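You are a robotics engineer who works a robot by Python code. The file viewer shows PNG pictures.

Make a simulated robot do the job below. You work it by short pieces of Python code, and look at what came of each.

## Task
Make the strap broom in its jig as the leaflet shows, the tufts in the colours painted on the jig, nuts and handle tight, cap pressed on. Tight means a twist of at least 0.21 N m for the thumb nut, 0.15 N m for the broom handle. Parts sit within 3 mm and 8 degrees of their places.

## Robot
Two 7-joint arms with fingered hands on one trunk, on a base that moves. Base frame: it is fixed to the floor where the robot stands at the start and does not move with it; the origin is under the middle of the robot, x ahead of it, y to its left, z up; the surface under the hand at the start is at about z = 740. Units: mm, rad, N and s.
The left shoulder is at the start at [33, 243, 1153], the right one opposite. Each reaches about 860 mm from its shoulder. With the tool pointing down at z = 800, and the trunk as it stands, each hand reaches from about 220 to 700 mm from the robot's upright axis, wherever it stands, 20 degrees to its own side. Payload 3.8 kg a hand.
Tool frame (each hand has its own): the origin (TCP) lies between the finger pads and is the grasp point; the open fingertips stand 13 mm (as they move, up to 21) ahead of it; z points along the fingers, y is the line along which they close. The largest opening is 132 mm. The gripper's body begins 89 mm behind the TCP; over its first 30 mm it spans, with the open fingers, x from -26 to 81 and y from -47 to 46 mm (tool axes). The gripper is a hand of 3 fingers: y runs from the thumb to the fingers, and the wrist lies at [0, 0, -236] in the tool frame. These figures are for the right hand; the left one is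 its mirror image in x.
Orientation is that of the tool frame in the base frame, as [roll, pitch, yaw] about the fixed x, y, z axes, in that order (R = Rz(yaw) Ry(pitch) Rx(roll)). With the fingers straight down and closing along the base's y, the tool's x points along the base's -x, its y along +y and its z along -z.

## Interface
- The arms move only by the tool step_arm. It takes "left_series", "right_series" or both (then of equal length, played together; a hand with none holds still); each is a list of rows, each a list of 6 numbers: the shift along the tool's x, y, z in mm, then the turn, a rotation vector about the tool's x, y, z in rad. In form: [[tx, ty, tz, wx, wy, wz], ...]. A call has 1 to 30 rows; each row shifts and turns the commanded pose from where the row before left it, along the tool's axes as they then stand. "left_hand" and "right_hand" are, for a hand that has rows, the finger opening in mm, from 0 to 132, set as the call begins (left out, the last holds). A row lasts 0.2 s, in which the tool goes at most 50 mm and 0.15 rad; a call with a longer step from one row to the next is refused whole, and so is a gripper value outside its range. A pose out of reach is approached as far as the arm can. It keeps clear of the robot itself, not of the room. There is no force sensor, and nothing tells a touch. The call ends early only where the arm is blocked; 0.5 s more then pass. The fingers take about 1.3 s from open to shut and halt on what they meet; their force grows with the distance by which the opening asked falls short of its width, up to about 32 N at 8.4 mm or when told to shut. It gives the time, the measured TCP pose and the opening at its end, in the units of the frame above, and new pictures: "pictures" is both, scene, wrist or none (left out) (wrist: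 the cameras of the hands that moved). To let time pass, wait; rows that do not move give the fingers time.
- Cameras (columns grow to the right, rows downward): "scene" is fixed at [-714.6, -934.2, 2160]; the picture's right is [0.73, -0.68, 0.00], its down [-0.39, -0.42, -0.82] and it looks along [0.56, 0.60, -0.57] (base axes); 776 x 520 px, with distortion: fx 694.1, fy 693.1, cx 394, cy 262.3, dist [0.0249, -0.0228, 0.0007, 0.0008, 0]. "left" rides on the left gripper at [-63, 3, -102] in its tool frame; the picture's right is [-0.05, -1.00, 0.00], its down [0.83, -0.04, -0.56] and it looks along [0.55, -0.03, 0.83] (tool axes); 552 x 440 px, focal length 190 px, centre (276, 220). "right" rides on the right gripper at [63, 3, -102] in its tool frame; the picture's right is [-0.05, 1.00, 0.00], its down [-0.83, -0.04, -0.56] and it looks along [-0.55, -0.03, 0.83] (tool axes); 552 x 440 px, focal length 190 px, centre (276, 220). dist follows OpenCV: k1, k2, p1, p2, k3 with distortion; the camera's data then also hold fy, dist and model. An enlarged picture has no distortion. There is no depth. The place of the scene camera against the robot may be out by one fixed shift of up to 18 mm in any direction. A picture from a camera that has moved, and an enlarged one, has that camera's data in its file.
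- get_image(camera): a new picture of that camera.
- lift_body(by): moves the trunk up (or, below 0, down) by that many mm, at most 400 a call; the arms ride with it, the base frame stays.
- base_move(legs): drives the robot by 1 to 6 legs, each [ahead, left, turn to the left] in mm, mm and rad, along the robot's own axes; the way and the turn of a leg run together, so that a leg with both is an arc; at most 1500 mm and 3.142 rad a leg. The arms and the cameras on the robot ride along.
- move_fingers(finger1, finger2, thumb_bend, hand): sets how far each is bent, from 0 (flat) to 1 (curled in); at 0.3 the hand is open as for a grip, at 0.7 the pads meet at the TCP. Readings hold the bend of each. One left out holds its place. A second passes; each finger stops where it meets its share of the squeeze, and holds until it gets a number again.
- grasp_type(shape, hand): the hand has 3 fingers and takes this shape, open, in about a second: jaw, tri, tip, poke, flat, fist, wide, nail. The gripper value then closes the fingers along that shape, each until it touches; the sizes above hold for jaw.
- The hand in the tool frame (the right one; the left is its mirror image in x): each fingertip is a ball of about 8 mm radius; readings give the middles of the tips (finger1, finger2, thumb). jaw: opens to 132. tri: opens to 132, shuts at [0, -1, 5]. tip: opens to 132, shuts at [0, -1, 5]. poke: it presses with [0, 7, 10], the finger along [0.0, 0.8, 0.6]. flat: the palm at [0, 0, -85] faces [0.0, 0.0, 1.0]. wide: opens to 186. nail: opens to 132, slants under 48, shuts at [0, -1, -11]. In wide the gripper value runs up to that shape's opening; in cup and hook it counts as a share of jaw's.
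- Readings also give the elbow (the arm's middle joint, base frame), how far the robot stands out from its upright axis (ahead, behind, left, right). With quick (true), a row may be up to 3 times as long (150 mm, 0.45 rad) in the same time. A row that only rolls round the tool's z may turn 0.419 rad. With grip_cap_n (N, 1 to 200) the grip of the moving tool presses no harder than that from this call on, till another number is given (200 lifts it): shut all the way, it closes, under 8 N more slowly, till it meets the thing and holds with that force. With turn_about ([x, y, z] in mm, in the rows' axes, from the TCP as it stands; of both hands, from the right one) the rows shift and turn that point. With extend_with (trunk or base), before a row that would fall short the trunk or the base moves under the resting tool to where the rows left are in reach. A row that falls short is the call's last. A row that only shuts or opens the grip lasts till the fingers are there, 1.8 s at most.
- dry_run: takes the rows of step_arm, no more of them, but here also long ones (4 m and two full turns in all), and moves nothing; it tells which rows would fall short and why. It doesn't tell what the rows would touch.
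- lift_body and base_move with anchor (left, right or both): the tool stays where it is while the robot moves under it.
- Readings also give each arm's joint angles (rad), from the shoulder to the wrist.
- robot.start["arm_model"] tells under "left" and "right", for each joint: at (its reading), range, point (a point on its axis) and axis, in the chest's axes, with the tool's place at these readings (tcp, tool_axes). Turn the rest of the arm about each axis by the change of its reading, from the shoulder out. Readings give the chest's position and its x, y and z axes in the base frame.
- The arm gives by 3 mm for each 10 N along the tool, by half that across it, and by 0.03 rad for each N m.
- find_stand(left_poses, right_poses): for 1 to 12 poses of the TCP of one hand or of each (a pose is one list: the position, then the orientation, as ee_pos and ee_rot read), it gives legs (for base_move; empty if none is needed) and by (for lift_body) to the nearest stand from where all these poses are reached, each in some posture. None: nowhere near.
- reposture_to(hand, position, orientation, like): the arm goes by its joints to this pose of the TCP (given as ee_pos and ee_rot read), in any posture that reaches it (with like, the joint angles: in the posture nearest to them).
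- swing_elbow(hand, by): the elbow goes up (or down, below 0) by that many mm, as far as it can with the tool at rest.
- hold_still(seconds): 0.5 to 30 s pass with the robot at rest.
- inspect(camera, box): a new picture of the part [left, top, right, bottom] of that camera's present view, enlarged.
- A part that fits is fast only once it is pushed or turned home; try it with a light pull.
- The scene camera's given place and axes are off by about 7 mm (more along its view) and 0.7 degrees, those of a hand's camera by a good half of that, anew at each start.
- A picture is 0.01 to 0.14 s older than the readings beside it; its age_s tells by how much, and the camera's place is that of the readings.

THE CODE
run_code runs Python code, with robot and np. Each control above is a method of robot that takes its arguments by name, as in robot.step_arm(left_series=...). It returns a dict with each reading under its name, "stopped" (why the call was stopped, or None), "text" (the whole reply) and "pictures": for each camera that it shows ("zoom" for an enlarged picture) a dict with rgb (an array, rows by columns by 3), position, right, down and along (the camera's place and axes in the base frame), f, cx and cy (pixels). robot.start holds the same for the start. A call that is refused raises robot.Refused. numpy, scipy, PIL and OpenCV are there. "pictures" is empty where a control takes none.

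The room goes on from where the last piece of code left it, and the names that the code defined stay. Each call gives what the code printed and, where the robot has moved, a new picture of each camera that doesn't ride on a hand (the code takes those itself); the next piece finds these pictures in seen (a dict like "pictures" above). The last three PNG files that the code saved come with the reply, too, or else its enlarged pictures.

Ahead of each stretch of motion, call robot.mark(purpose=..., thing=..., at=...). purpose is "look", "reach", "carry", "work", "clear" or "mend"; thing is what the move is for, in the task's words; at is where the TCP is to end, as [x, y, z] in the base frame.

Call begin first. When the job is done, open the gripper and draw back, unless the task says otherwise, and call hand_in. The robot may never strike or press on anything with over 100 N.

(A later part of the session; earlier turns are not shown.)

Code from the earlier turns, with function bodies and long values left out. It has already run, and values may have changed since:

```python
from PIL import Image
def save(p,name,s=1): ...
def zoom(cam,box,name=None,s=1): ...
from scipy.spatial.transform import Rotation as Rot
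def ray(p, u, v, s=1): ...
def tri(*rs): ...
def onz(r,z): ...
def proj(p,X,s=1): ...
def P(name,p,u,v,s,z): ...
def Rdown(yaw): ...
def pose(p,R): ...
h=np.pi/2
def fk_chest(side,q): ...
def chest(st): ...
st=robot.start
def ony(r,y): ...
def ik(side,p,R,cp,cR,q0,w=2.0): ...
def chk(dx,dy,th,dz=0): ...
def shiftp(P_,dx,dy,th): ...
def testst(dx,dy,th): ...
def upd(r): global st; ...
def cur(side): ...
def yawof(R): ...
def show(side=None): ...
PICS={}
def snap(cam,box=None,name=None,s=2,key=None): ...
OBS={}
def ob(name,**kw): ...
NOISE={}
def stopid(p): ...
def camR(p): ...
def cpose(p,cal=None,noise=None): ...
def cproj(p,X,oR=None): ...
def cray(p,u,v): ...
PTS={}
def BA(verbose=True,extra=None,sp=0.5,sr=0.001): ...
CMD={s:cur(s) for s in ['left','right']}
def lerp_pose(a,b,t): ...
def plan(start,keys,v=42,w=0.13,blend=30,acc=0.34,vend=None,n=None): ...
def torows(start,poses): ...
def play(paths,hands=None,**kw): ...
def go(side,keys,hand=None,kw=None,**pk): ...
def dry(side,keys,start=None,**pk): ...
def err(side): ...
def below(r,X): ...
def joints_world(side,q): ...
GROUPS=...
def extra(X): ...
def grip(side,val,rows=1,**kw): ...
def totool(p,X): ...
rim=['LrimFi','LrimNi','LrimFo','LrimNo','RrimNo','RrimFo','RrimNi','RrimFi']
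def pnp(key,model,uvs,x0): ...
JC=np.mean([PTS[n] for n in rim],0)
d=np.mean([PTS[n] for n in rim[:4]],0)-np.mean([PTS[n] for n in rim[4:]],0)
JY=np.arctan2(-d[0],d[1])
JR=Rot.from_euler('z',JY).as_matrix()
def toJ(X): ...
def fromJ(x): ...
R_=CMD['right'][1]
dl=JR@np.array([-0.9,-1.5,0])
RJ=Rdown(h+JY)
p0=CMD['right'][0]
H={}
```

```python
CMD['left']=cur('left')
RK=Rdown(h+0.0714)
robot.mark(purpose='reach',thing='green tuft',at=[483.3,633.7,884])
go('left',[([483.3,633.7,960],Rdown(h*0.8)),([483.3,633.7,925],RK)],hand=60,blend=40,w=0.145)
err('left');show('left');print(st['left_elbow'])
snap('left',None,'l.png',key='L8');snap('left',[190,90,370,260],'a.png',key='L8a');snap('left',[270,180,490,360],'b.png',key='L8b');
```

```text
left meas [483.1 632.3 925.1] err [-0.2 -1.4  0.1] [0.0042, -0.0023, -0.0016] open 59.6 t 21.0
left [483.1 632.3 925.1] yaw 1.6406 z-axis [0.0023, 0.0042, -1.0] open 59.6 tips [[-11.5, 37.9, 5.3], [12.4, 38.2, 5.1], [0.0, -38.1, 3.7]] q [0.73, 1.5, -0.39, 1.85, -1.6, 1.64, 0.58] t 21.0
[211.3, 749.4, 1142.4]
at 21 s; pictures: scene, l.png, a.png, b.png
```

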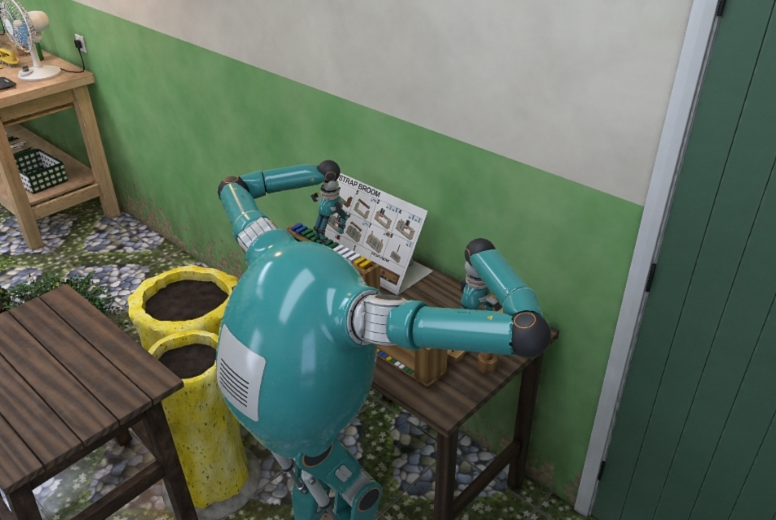

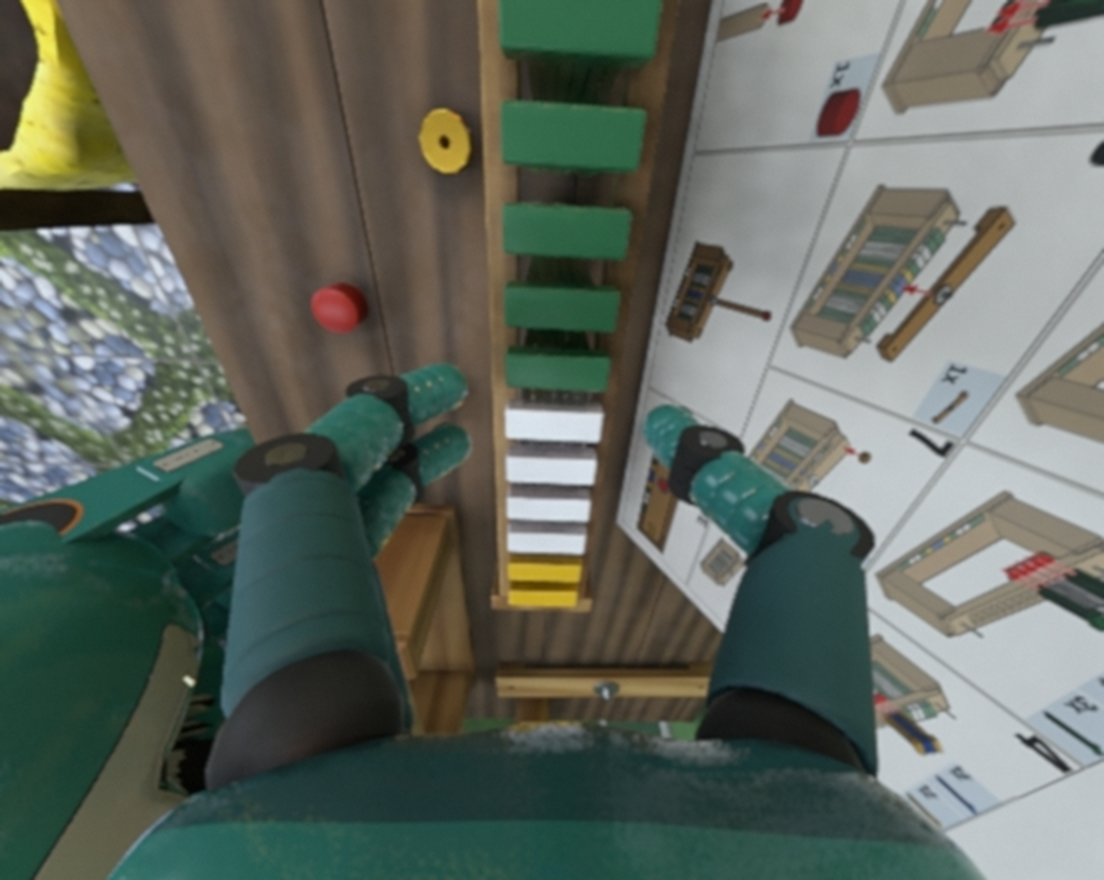

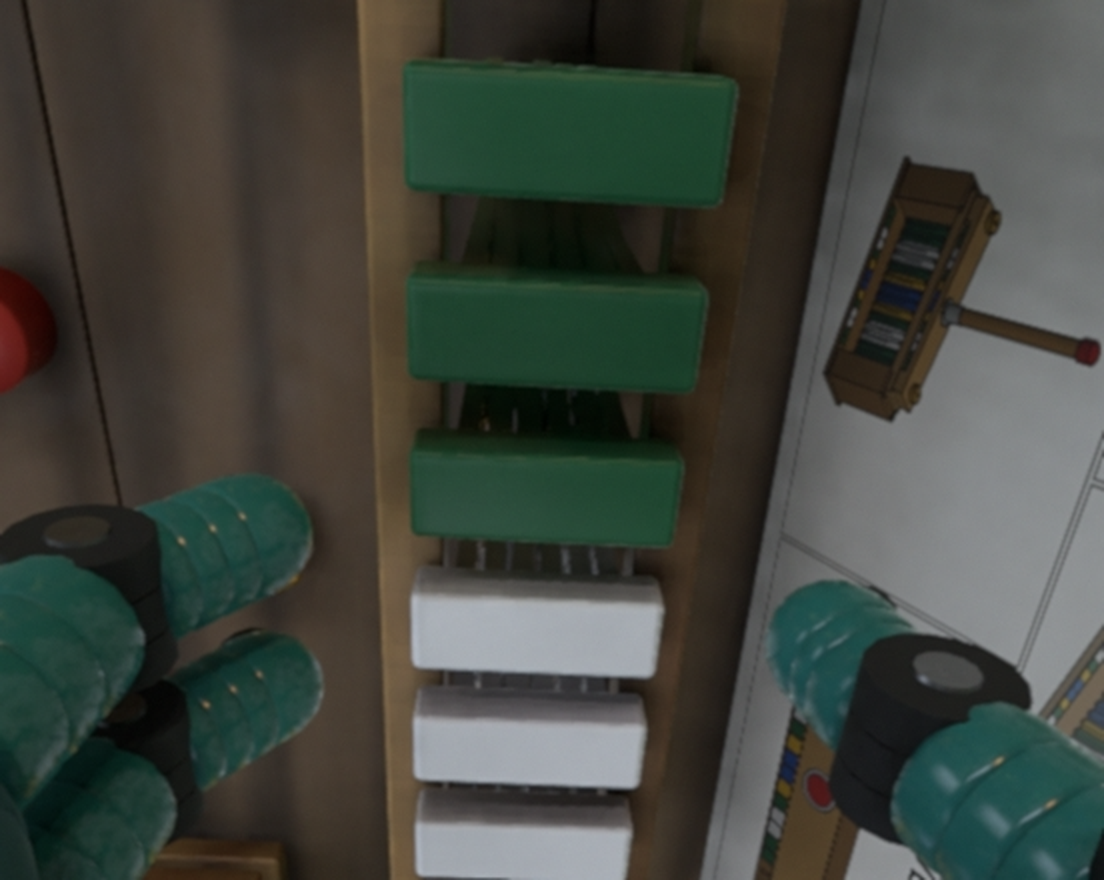

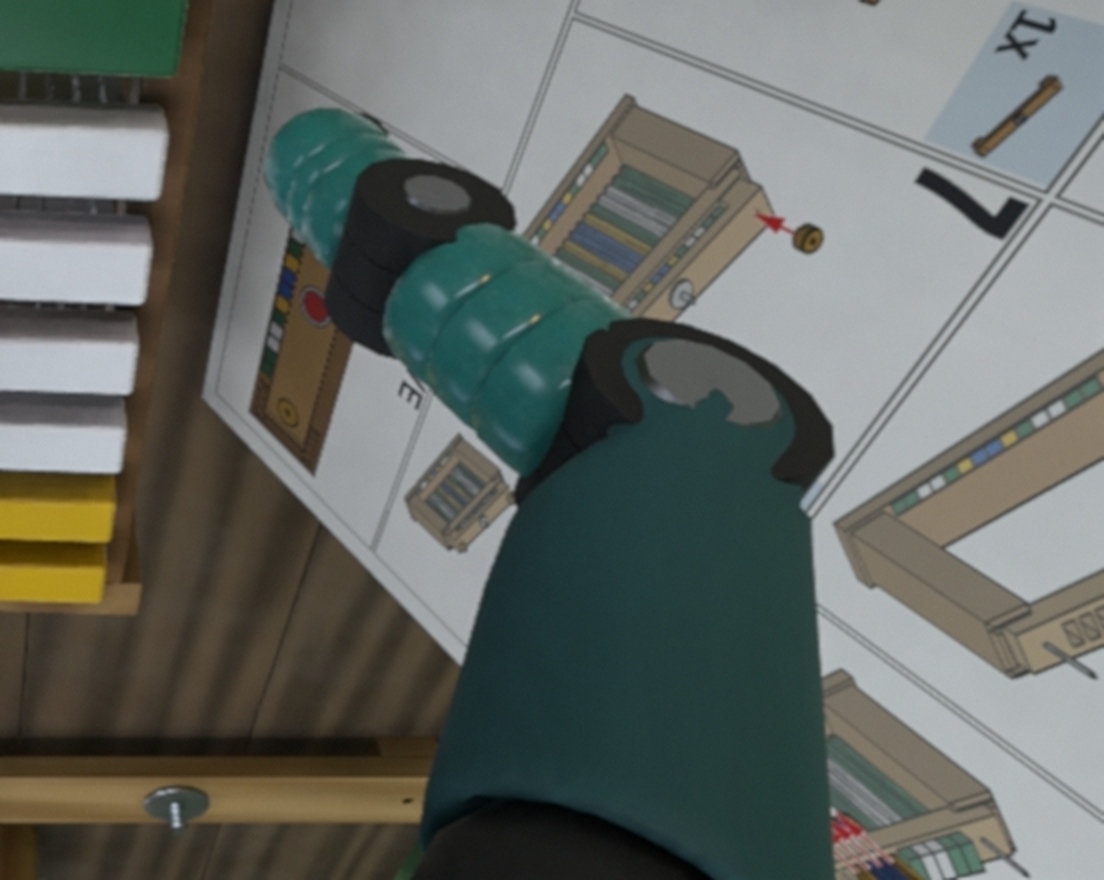

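```python
def ctr(c):
    c=[np.array([u,v,1.]) for u,v in c];x=np.cross(np.cross(c[0],c[2]),np.cross(c[1],c[3]));return tuple(x[:2]/x[2])
HA={14:[(122,355),(208,353),(250,588),(190,588)],13:[(252,352),(336,350),(372,585),(308,586)],12:[(386,349),(468,347),(492,582),(426,582)],11:[(519,346),(598,344),(615,579),(546,579)],10:[(652,342),(731,341),(736,577),(667,577)],9:[(784,340),(864,338),(858,575),(789,575)],8:[(916,337),(998,335),(977,572),(912,573)]}
HB={7:[(132,202),(194,201),(166,390),(115,391)],6:[(240,199),(304,198),(265,388),(212,389)],5:[(349,196),(413,195),(362,386),(308,387)],4:[(457,194),(521,193),(459,385),(405,385)],3:[(566,192),(631,191),(556,383),(502,383)],2:[(675,190),(740,189),(654,381),(600,381)],1:[(784,188),(850,187),(751,379),(698,379)]}
H8={9:[(405,62),(739,78),(722,208),(407,188)],8:[(408,274),(709,291),(696,393),(410,377)],7:[(411,444),(684,459),(672,548),(413,534)],6:[(413,585),(663,598),(655,678),(414,666)],5:[(414,706),(646,718),(640,789),(415,778)]}
for i in (9,8): ob('h%d'%i,L1a=ctr(HA[i]),L8a=ctr(H8[i]))
for i in (7,6,5): ob('h%d'%i,L1b=ctr(HB[i]),L8a=ctr(H8[i]))
ob('h2',L1b=ctr(HB[2]),zL2=ctr([(671,0),(763,-2),(763,335),(682,337)]));ob('h5',zL2=ctr([(207,11),(296,8),(352,341),(275,343)]))
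ob('nut1',L8=(444,142));ob('bstud',L8b=(178,825));ob('holeF',L8b=(407,801));ob('rackRNo',L8=(492,609))
ob('rackRFo',L8b=(138,613),L1b=(935,122))
ob('RrimFo',R7b=(383,251));ob('RrimNo',R7b=(720,237));ob('holeN',R7b=(259,110));ob('bNL',R7b=(332,169));ob('holeF',R7=(198,450));ob('LrimNi',R7b=(698,836));ob('LrimFi',R7b=(488,841))
for k in [k for k in OBS if k[0]=='y1NR']: del OBS[k]
GROUPS.append(['h9','h8','h7','h6','h5','h2']);GROUPS.append(['rackRNo','rackRFo'])
BA(extra=extra,verbose=False)
for n in GROUPS[-2]+GROUPS[-1]+['nut1','nut2']: print(n,PTS[n])
for s in NOISE: print(s[0],np.array(s[1:]),NOISE[s][:3],np.round(NOISE[s][3:],4).tolist())
zr=PTS['rackRNo'][2]
for uv in [(363,130),(443,230),(376,490),(660,240),(760,130)]: print('rail',totool(PICS['L8a'],onz(cray('L8a',*uv),zr)))
for uv in H8[7]: print('head',totool(PICS['L8a'],onz(cray('L8a',*uv),PTS['h7'][2])))
```

```text
cost 84.9245230290241 nobs 173
left [-1.7 -1.6 -6.1] [0.0021, -0.0006, -0.0019] sd [0.5 1.5 2.2] [0.0013, 0.0013, 0.0011]
right [1.1 1.8 6.2] [-0.0007, -0.0005, 0.0009] sd [0.4 1.5 2.2] [0.001, 0.0011, 0.0011]
scene [-0.4 -2.7  5.4] [0.0049, 0.0052, 0.0034] sd [3.4 3.7 4.3] [0.0015, 0.0016, 0.0019]
h9 [480.1 687.9 880.7]
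h8 [481.9 661.8 880.8]
h7 [483.8 635.9 880.7]
h6 [485.7 609.9 880.7]
h5 [487.6 584.  880.7]
h2 [492.9 505.4 880.7]
rackRNo [462.5 445.8 869.5]
rackRFo [532.1 451.6 869.5]
nut1 [409.5 715.5 751.7]
nut2 [405.9 552.5 751.7]
left [ 444.2  499.6 1111.8] [-0.1 -1.1  0.2] [0.0005, -0.0003, -0.0007]
left [ 508.4  701.9 1112.7] [ 0.1  0.3 -0.1] [-0.0007, 0.0001, 0.0008]
right [ 309.     5.5 1165.8] [-0.1  0.2  0. ] [0.0001, 0.0006, -0.0001]
right [ 372.4  208.6 1165.4] [0.2 0.  0.6] [0.0002, -0.0013, -0.0006]
right [543.8 235.7 952.6] [-0.2  0.  -0.6] [0.0, 0.0003, 0.0]
right [ 367.8  164.4 1012. ] [0.1 0.2 0. ] [0.0, -0.0003, -0.0001]
left [ 507.9  702.1 1112. ] [ 0.3  0.1 -0.2] [0.0003, -0.0002, -0.0002]
right [370.8 165.6 995.2] [0.1 0.3 0.1] [0.0002, -0.0001, 0.0002]
left [ 476.5  694.9 1026.6] [-0.4 -0.1  0.2] [-0.0004, -0.0001, 0.0002]
right [ 387.9 -132.1 1103.4] [-0.1 -0.2 -0.4] [-0.0004, -0.0, 0.0005]
rail [-53.7  28.2  55.7]
rail [-41.   16.7  55.7]
rail [ 1.7 28.3 55.5]
rail [-41.3 -16.4  55.8]
rail [-56.7 -29.   55.9]
head [-11.3  20.8  44.4]
head [-11.  -22.8  44.5]
head [  4.7 -22.9  44.4]
head [ 4.4 20.7 44.3]
at 21 s; pictures: none, as the robot has not moved
```

```python
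from PIL import ImageDraw
def overlay(key,name,pts=(),lines=(),balls=()):
    p=PICS[key] if isinstance(key,str) else key;s=p['s']
    im=Image.fromarray(p['rgb'].astype(np.uint8));im=im.resize((int(im.width*s),int(im.height*s)),Image.LANCZOS);D=ImageDraw.Draw(im)
    for X in pts:
        u,v=cproj(p,X);D.line([u-5,v,u+5,v],fill=(255,0,0));D.line([u,v-5,u,v+5],fill=(255,0,0))
    for L in lines: D.line([tuple(x) for x in cproj(p,np.array(L,float))],fill=(255,0,255))
    o,R=cpose(p)
    for c,r in balls:
        d=c-o;n=np.linalg.norm(d);d/=n;a=np.cross(d,[1,0.3,0]);a/=np.linalg.norm(a);b=np.cross(d,a)
        rr=r*np.sqrt(1-(r/n)**2);cc=c-d*r*r/n
        D.line([tuple(cproj(p,cc+rr*(a*np.cos(t)+b*np.sin(t)))) for t in np.linspace(0,2*np.pi,40)],fill=(255,255,0))
    im.save(name)
def tipsW(side):
    p,R=cur(side);return [p+R@np.array(t) for t in st[side+'_fingertips']]
overlay('L8a','a.png',balls=[(t,8) for t in tipsW('left')])
q=snap('right',[150,140,410,260]);overlay(q,'b.png',balls=[(t,8) for t in tipsW('right')])
```

```text
at 21 s; pictures: a.png, b.png
```

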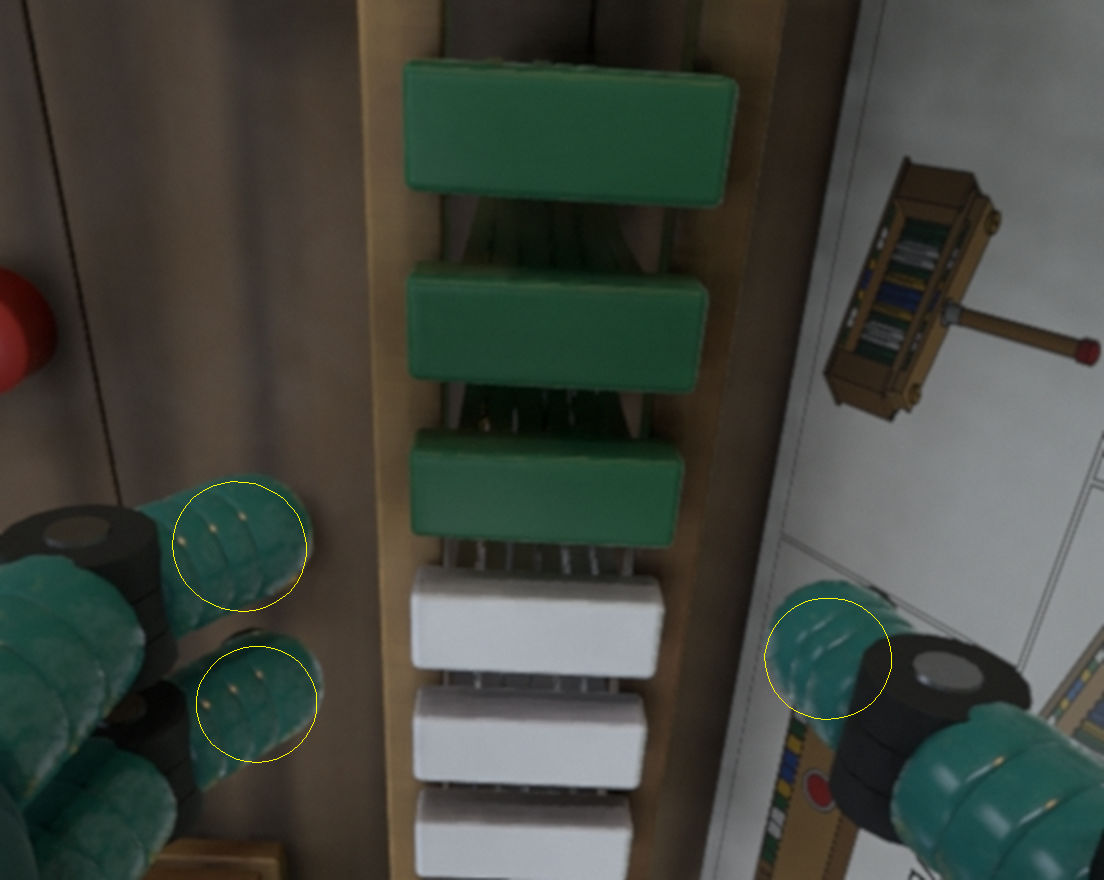

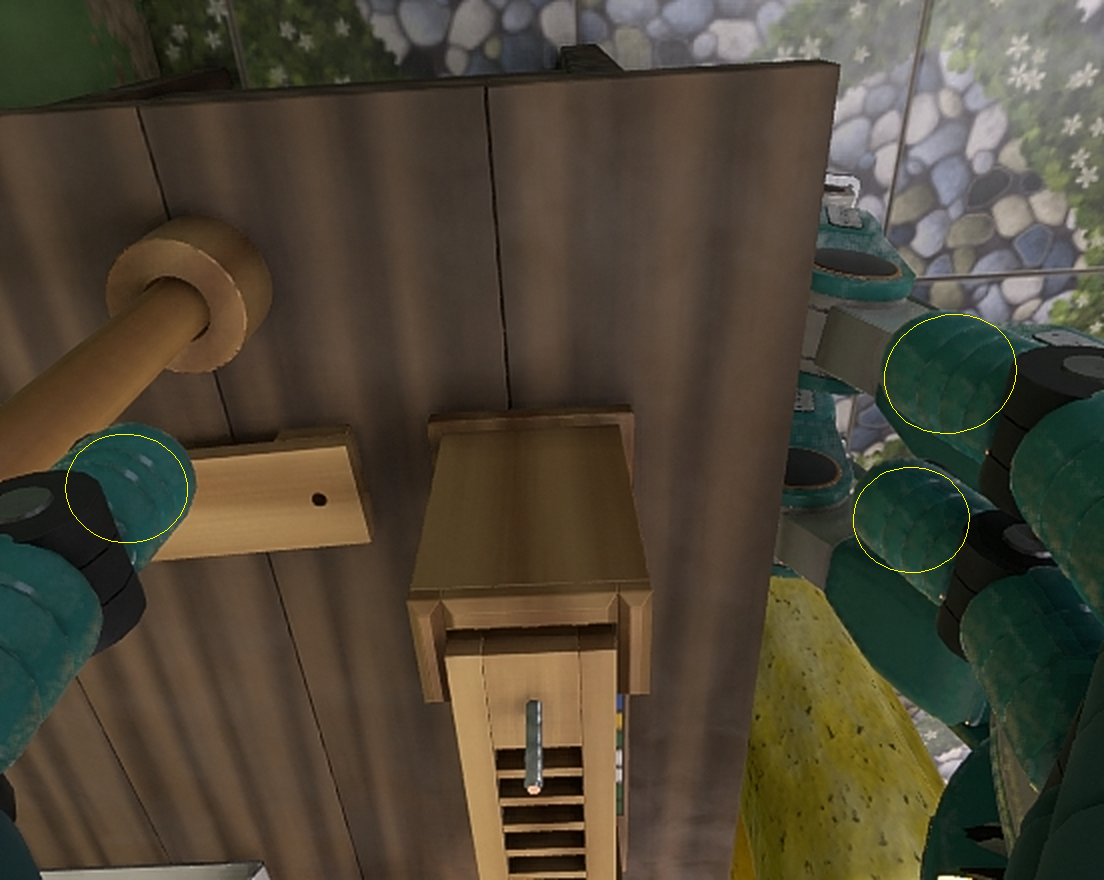

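```python
_extra=extra
def extra(X): return _extra(X)+[(X['h7'][2]-882.4)/0.4]
BA(extra=extra,verbose=False)
def updJ():
    global JC,JY,JR
    JC=np.mean([PTS[n] for n in rim],0);d=np.mean([PTS[n] for n in rim[:4]],0)-np.mean([PTS[n] for n in rim[4:]],0);JY=np.arctan2(-d[0],d[1]);JR=Rot.from_euler('z',JY).as_matrix();print('jig',JC,JY)
updJ()
hd=(PTS['h9']-PTS['h2'])/7;print(hd,PTS['h7'])
def head(i): return PTS['h7']+hd*(i-7)
robot.mark(purpose='reach',thing='green tuft',at=[483.4,637,884.5])
go('left',[([483.4,637.4,905],RK),([483.4,637.4,884.5],RK)],v=20,vend=4,blend=10,acc=.5)
err('left')
snap('left',[190,130,370,280],'a.png',key='L9a')
grip('left',0,grip_cap_n=10);err('left');show('left')
snap('left',[190,130,370,280],'b.png',key='L9b');
```

```text
cost 85.11218033882014 nobs 173
left [-1.7 -0.8 -7.4] [0.0021, -0.0006, -0.0019] sd [0.5 0.5 0.7] [0.0013, 0.0013, 0.0011]
right [1.1 2.7 4.9] [-0.0007, -0.0005, 0.0009] sd [0.4 0.5 0.7] [0.001, 0.0011, 0.0011]
scene [-0.4 -3.8  4.7] [0.005, 0.0052, 0.0034] sd [3.4 3.2 4.1] [0.0015, 0.0016, 0.0019]
jig [372.3 228.9 880.6] 0.0720368338610462
[-1.8 26.1 -0. ] [483.8 635.9 882.4]
left meas [483.1 638.2 884.1] err [-0.3  0.8 -0.4] [0.0042, -0.0023, -0.0036] open 59.6 t 22.1
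left meas [481.7 636.4 884.3] err [-1.7 -1.  -0.2] [0.004, -0.0003, -0.0036] open 40.5 t 23.4
left [481.7 636.4 884.3] yaw 1.6386 z-axis [0.0003, 0.004, -1.0] open 40.5 tips [[-11.9, 27.9, 5.0], [11.7, 28.1, 4.8], [0.1, -28.1, 3.8]] q [0.67, 1.47, -0.42, 1.83, -1.66, 1.57, 0.57] t 23.4
at 23 s; pictures: scene, a.png, b.png
```

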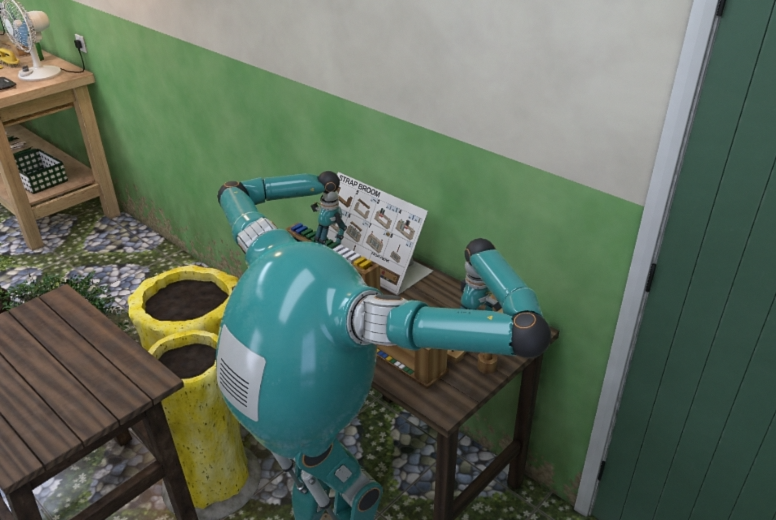

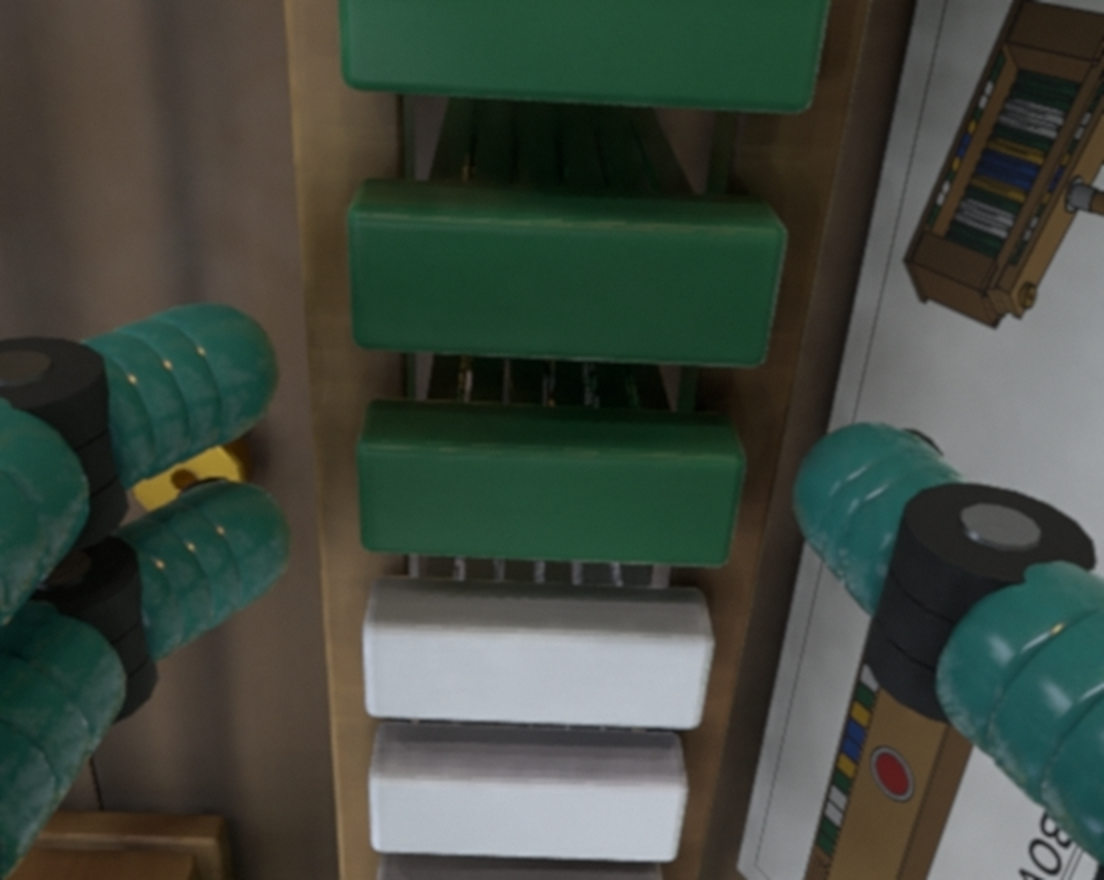

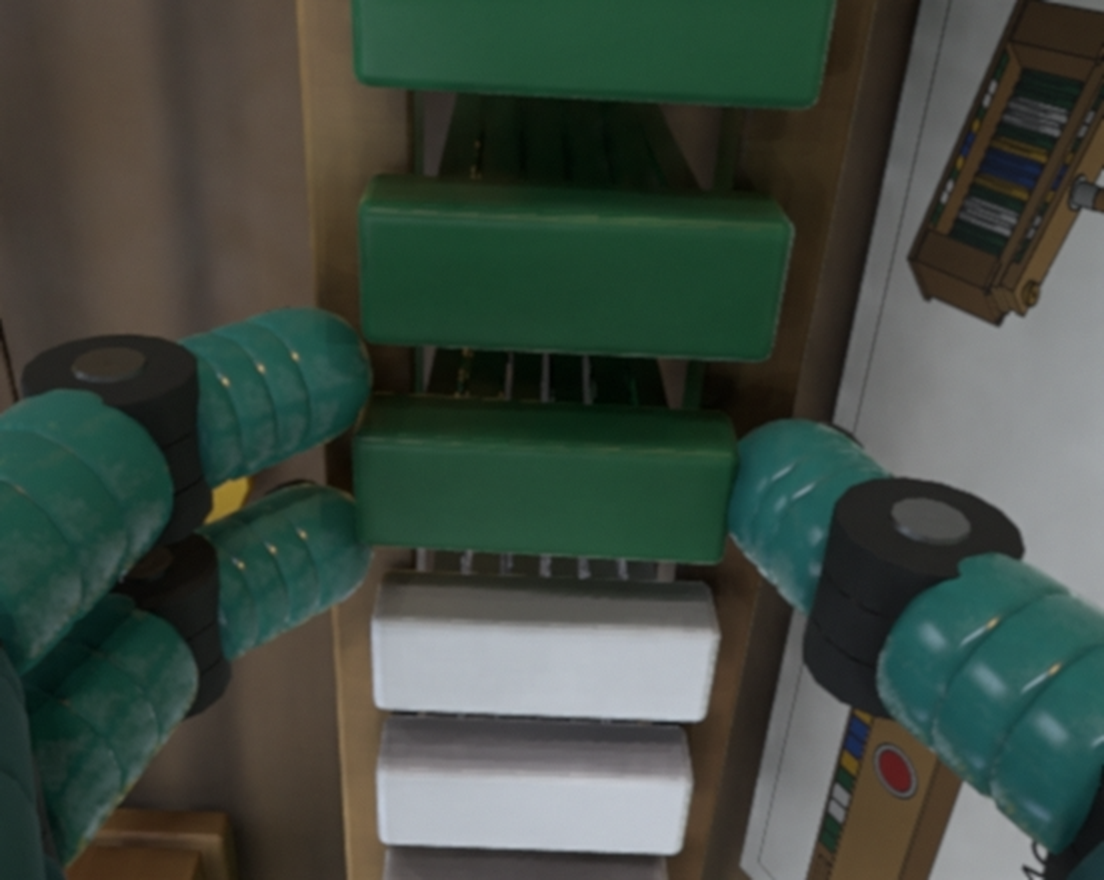

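```python
RJ=Rdown(h+JY)
def slot(k): return fromJ([0,110.5-17*(k-1),0])
print(slot(1),slot(14))
robot.mark(purpose='carry',thing='green tuft',at=list(slot(1)+[0,0,915]))
p0=CMD['left'][0]
s1=slot(1)
go('left',[(p0+[0,0,172],RK),([450,360,1058],RJ),(s1+[0,0,1050],RJ)],blend=[25,60])
err('left');show('left');print(st['left_elbow'])
snap('left',None,'l.png',key='L10');snap('left',[215,105,335,205],'a.png',key='L10a');snap('right',[230,300,340,400],'b.png',key='R10');
```

```text
[364.4 339.1   0. ] [380.3 118.6   0. ]
left meas [ 363.2  339.8 1049.9] err [-1.2  0.7 -0.1] [-0.0, 0.0006, -0.0032] open 36.3 t 26.9
left [ 363.2  339.8 1049.9] yaw 1.6396 z-axis [-0.0006, -0.0, -1.0] open 36.3 tips [[-12.5, 22.4, 4.9], [12.3, 28.2, 5.2], [-0.1, -26.9, 3.8]] q [1.74, 1.11, -0.91, 2.36, -1.19, 1.74, 1.76] t 26.9
[370.3, 631.5, 1226.3]
at 27 s; pictures: scene, l.png, a.png, b.png
```

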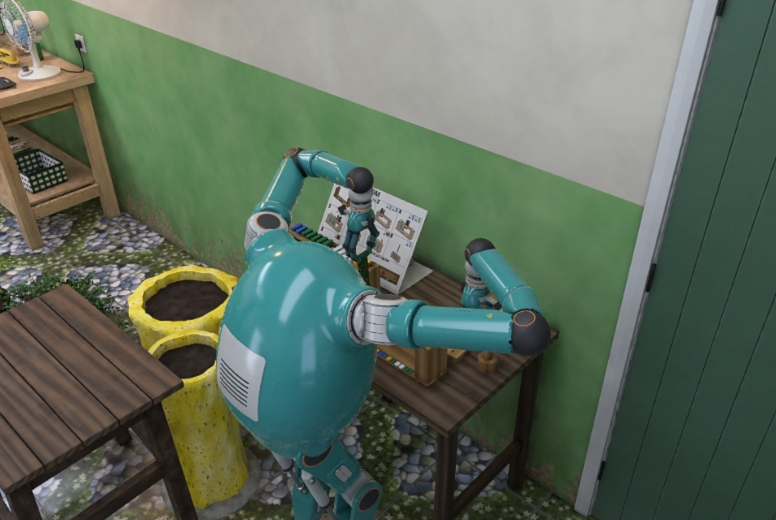

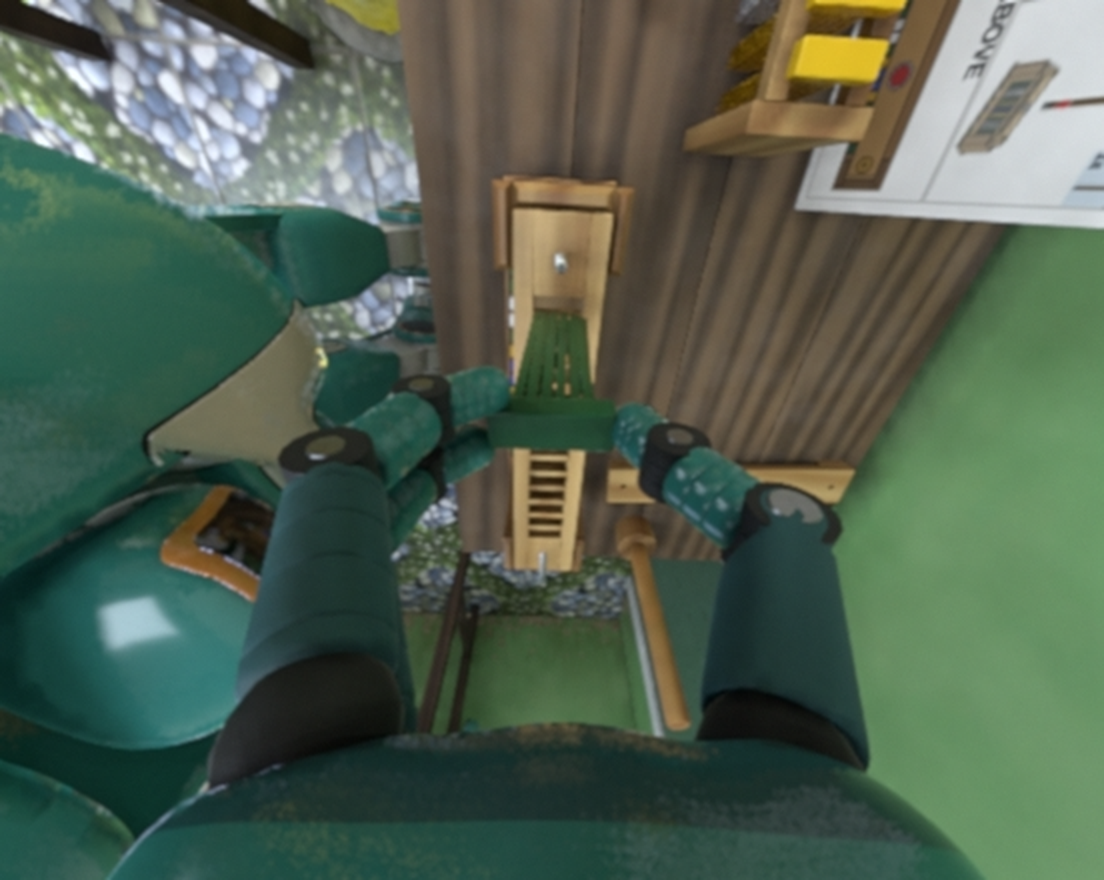

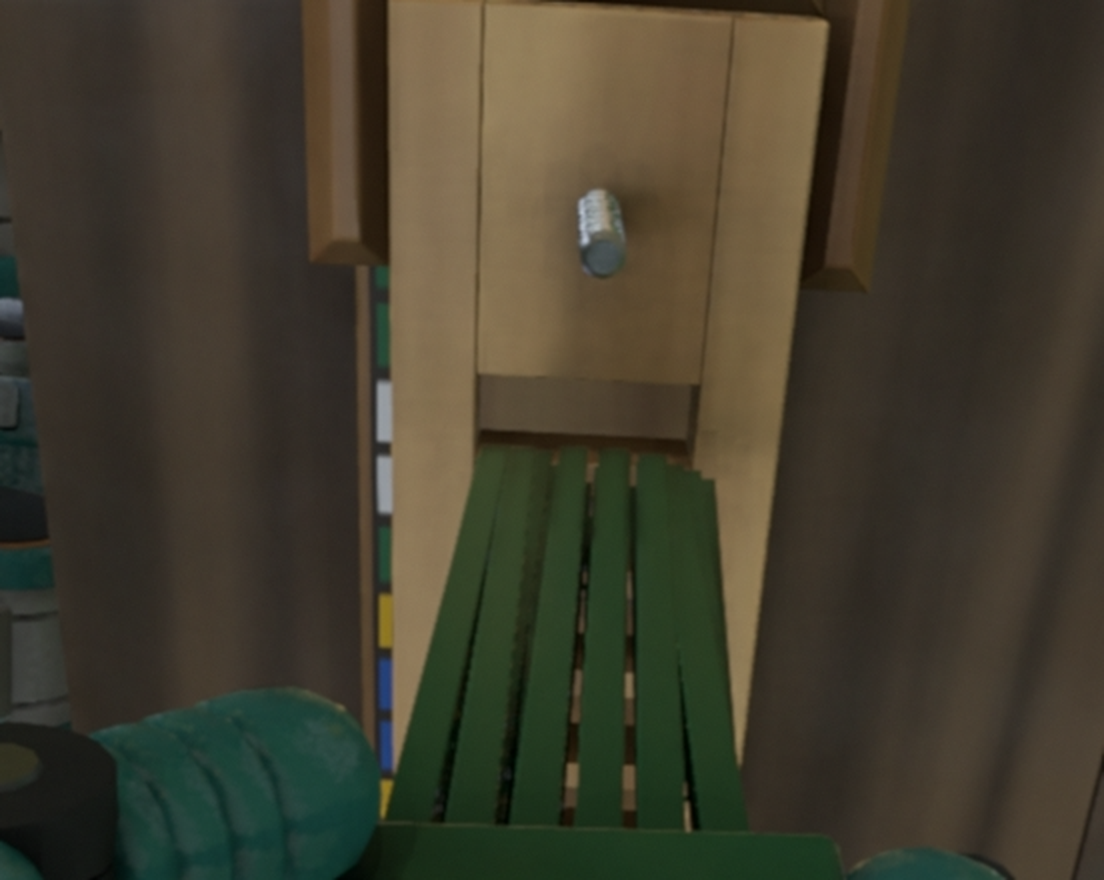

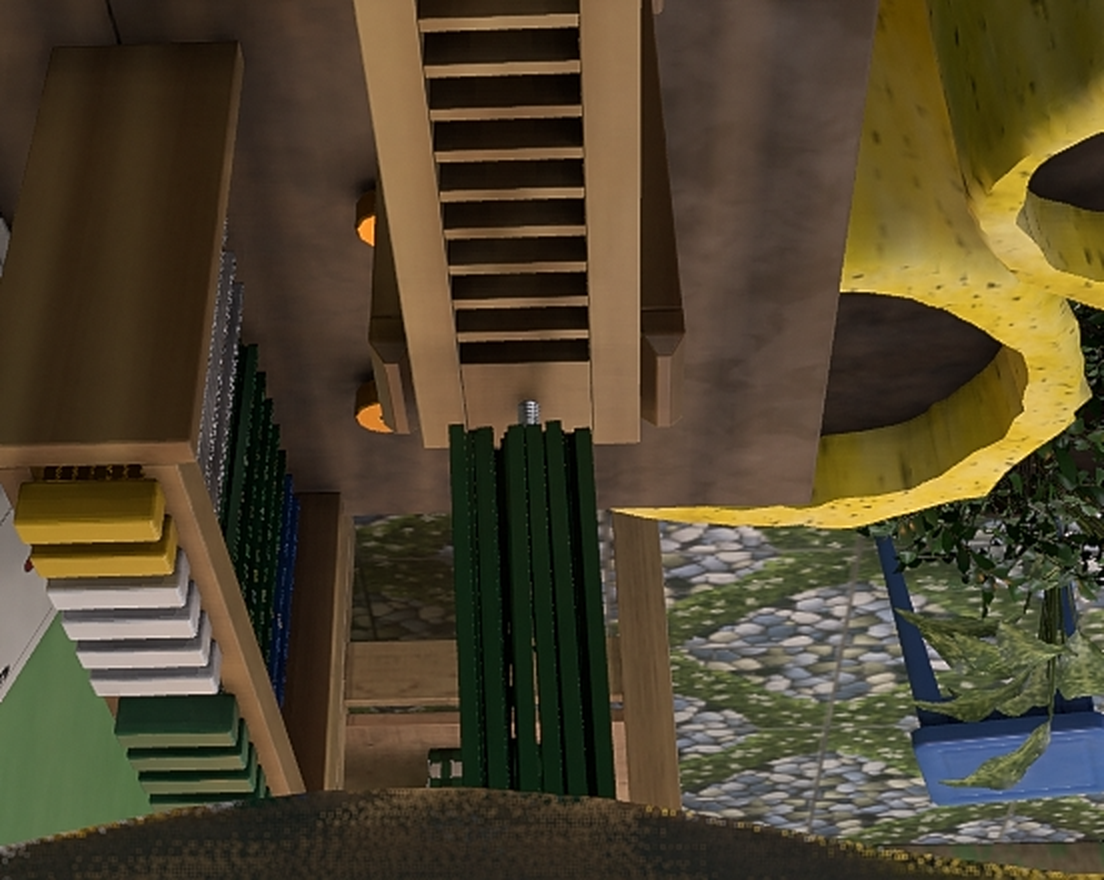

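```python
snap('left',[215,165,335,255],'a.png',key='L10b');snap('scene',[330,215,410,305],'b.png',s=1.5,key='S10')
zc=JC[2]-6.3+16.3
print('comb top',zc)
for n,uv in dict(a=(478,373),b=(699,385),c=(390,2),d=(827,17),stud=(598,203)).items(): print(n,toJ(onz(cray('L10a',*uv),zc)))
print('stud top',toJ(onz(cray('L10a',602,257),zc+37)))
for n,uv in dict(a=(461,364),b=(589,360),c=(425,448),d=(641,442)).items(): print(n,toJ(onz(cray('R10',*uv),zc)))
for a,b in [((478,447),(591,429)),((715,480),(450,426)),((590,452),(525,426))]:
    X,e=tri(cray('L10a',*a),cray('R10',*b));print(toJ(X),e,totool(PICS['L10a'],X))
```

```text
comb top 890.5542799694491
a [-16.2 117.2 890.6]
b [ 17.7 117.1 890.6]
c [-29.3 165.1 890.6]
d [ 30.6 166.4 890.6]
stud [  0.7 141.6 890.6]
stud top [  0.6 140.4 927.6]
a [ 16.5 118.9 890.6]
b [-17.1 118.8 890.6]
c [ 29.3 167.2 890.6]
d [-30.8 167.2 890.6]
[-15.8 111.2 909.7] [0.7 0.7] [  0.2  14.6 140.2]
[ 19.1 108.2 909.5] [0.6 0.6] [  3.  -20.3 140.4]
[  0.5 111.1 908.7] [0.6 0.6] [  0.2  -1.7 141.2]
at 27 s; pictures: a.png, b.png
```

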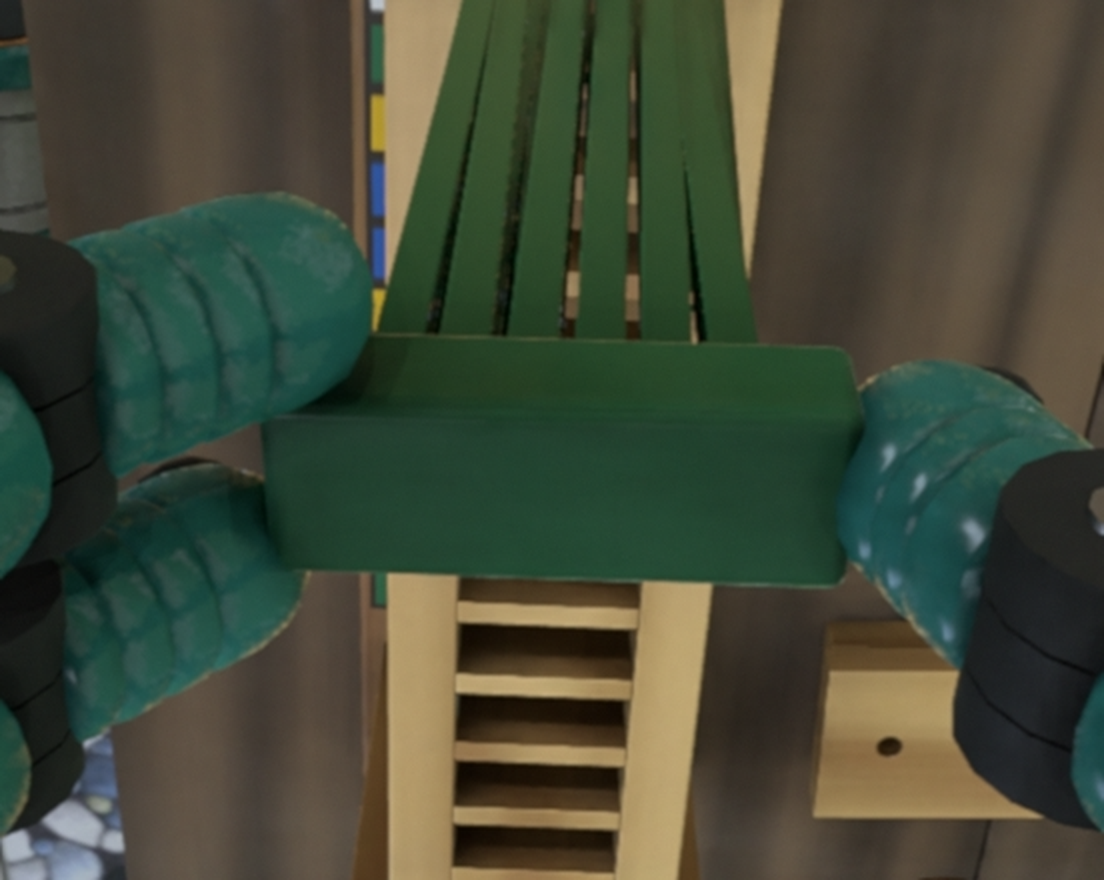

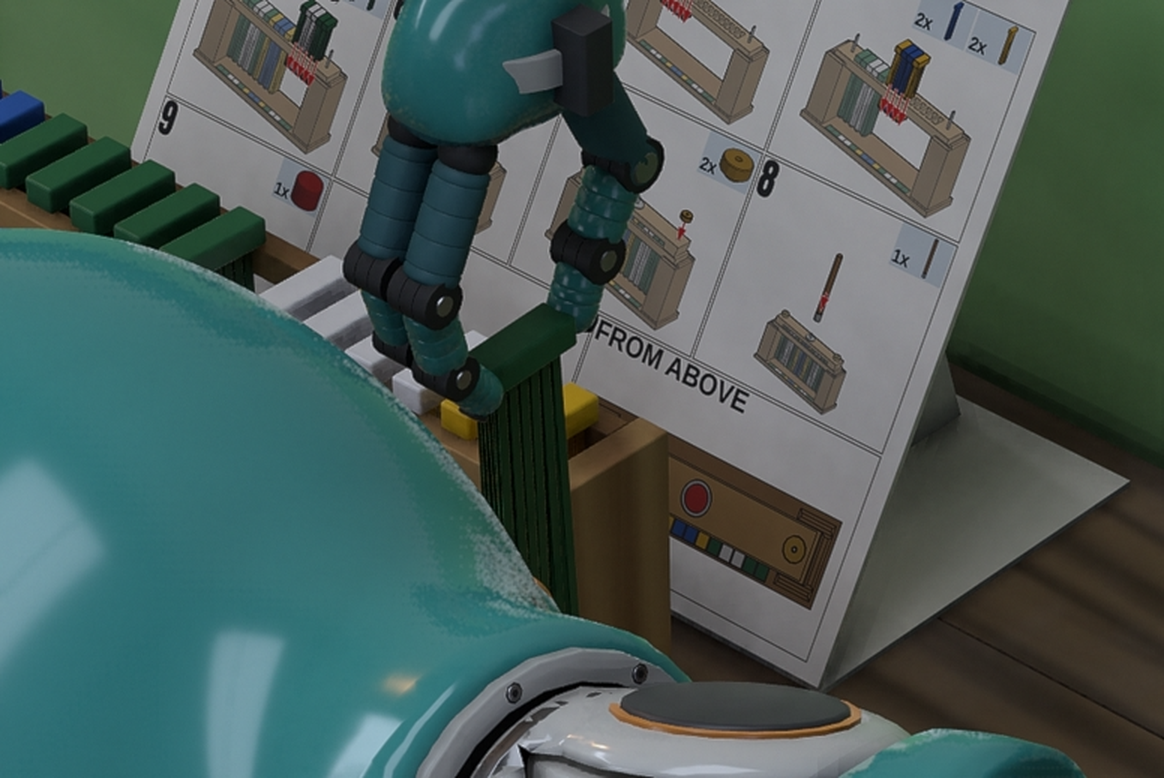

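```python
def ontool(key,uv,z):
    p=PICS[key] if isinstance(key,str) else key
    o,d=cray(p,*uv);o=totool(p,o);d=d@p['tR'];return o+d*(z-o[2])/d[2]
for uv in [(263,422),(864,425),(842,588),(276,569)]: print(ontool('L10b',uv,2.0))
print('lower edge',[ontool('L10b',uv,14.) for uv in [(370,334),(850,347),(382,332),(757,342)]])
print('at grip',[ontool('L9b',uv,2.) for uv in [(355,436),(737,455),(722,563),(360,544)]])
print('at grip lower',[ontool('L9b',uv,14.) for uv in [(368,394),(730,410)]])
```

```text
[-2.1 23.4  2. ]
[ -4.2 -19.9   2. ]
[ 10.2 -20.4   2. ]
[10.8 22.9  2. ]
lower edge [array([-3.4, 16.8, 14. ]), array([ -4.3, -20.5,  14. ]), array([-3.6, 15.8, 14. ]), array([ -4.4, -13.2,  14. ])]
at grip [array([-5.8, 21.8,  2. ]), array([ -5.8, -21.4,   2. ]), array([  9.2, -22. ,   2. ]), array([ 8.9, 21.6,  2. ])]
at grip lower [array([-5. , 21.8, 14. ]), array([ -5.4, -22.5,  14. ])]
at 27 s; pictures: none, as the robot has not moved
```

```python
def onyJ(r,y):
    o,d=r;oj=toJ(o);dj=d@JR;return oj+dj*(y-oj[1])/dj[1]
print([onyJ(cray('R10',*uv),103) for uv in [(450,426),(591,429),(465,790),(615,795)]])
print('tcp J',toJ(cur('left')[0]),'cmd J',toJ(CMD['left'][0]))
e=cur('left')[0]-CMD['left'][0]
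ZC=891.1
Rt=Rdown(h+JY+0.015)
tg=fromJ([0.7-1.5,114.4,0])-[e[0],e[1],0]
go('left',[(tg+[0,0,1040],Rt),(tg+[0,0,1015],Rt)],v=10,blend=5,acc=.6)
err('left');show('left')
snap('left',[215,125,335,245],'a.png',key='L11a');snap('right',[240,310,330,400],'b.png',key='R11');
```

```text
[array([ 18.2, 103. , 911.6]), array([-16.4, 103. , 913.1]), array([ 14.5, 103. , 980.7]), array([-17.2, 103. , 982. ])]
tcp J [  -1.1  111.3 1049.9] cmd J [   0.   110.5 1050. ]
left meas [ 362.3  342.3 1014. ] err [-2.2  0.1 -1. ] [-0.0003, 0.0036, -0.0032] open 36.6 t 28.3
left [ 362.3  342.3 1014. ] yaw 1.6546 z-axis [-0.0036, -0.0003, -1.0] open 36.6 tips [[-12.5, 22.4, 4.9], [12.3, 28.2, 5.2], [0.4, -25.8, 4.4]] q [1.66, 1.12, -0.96, 2.4, -1.29, 1.69, 1.77] t 28.3
at 28 s; pictures: scene, a.png, b.png
```

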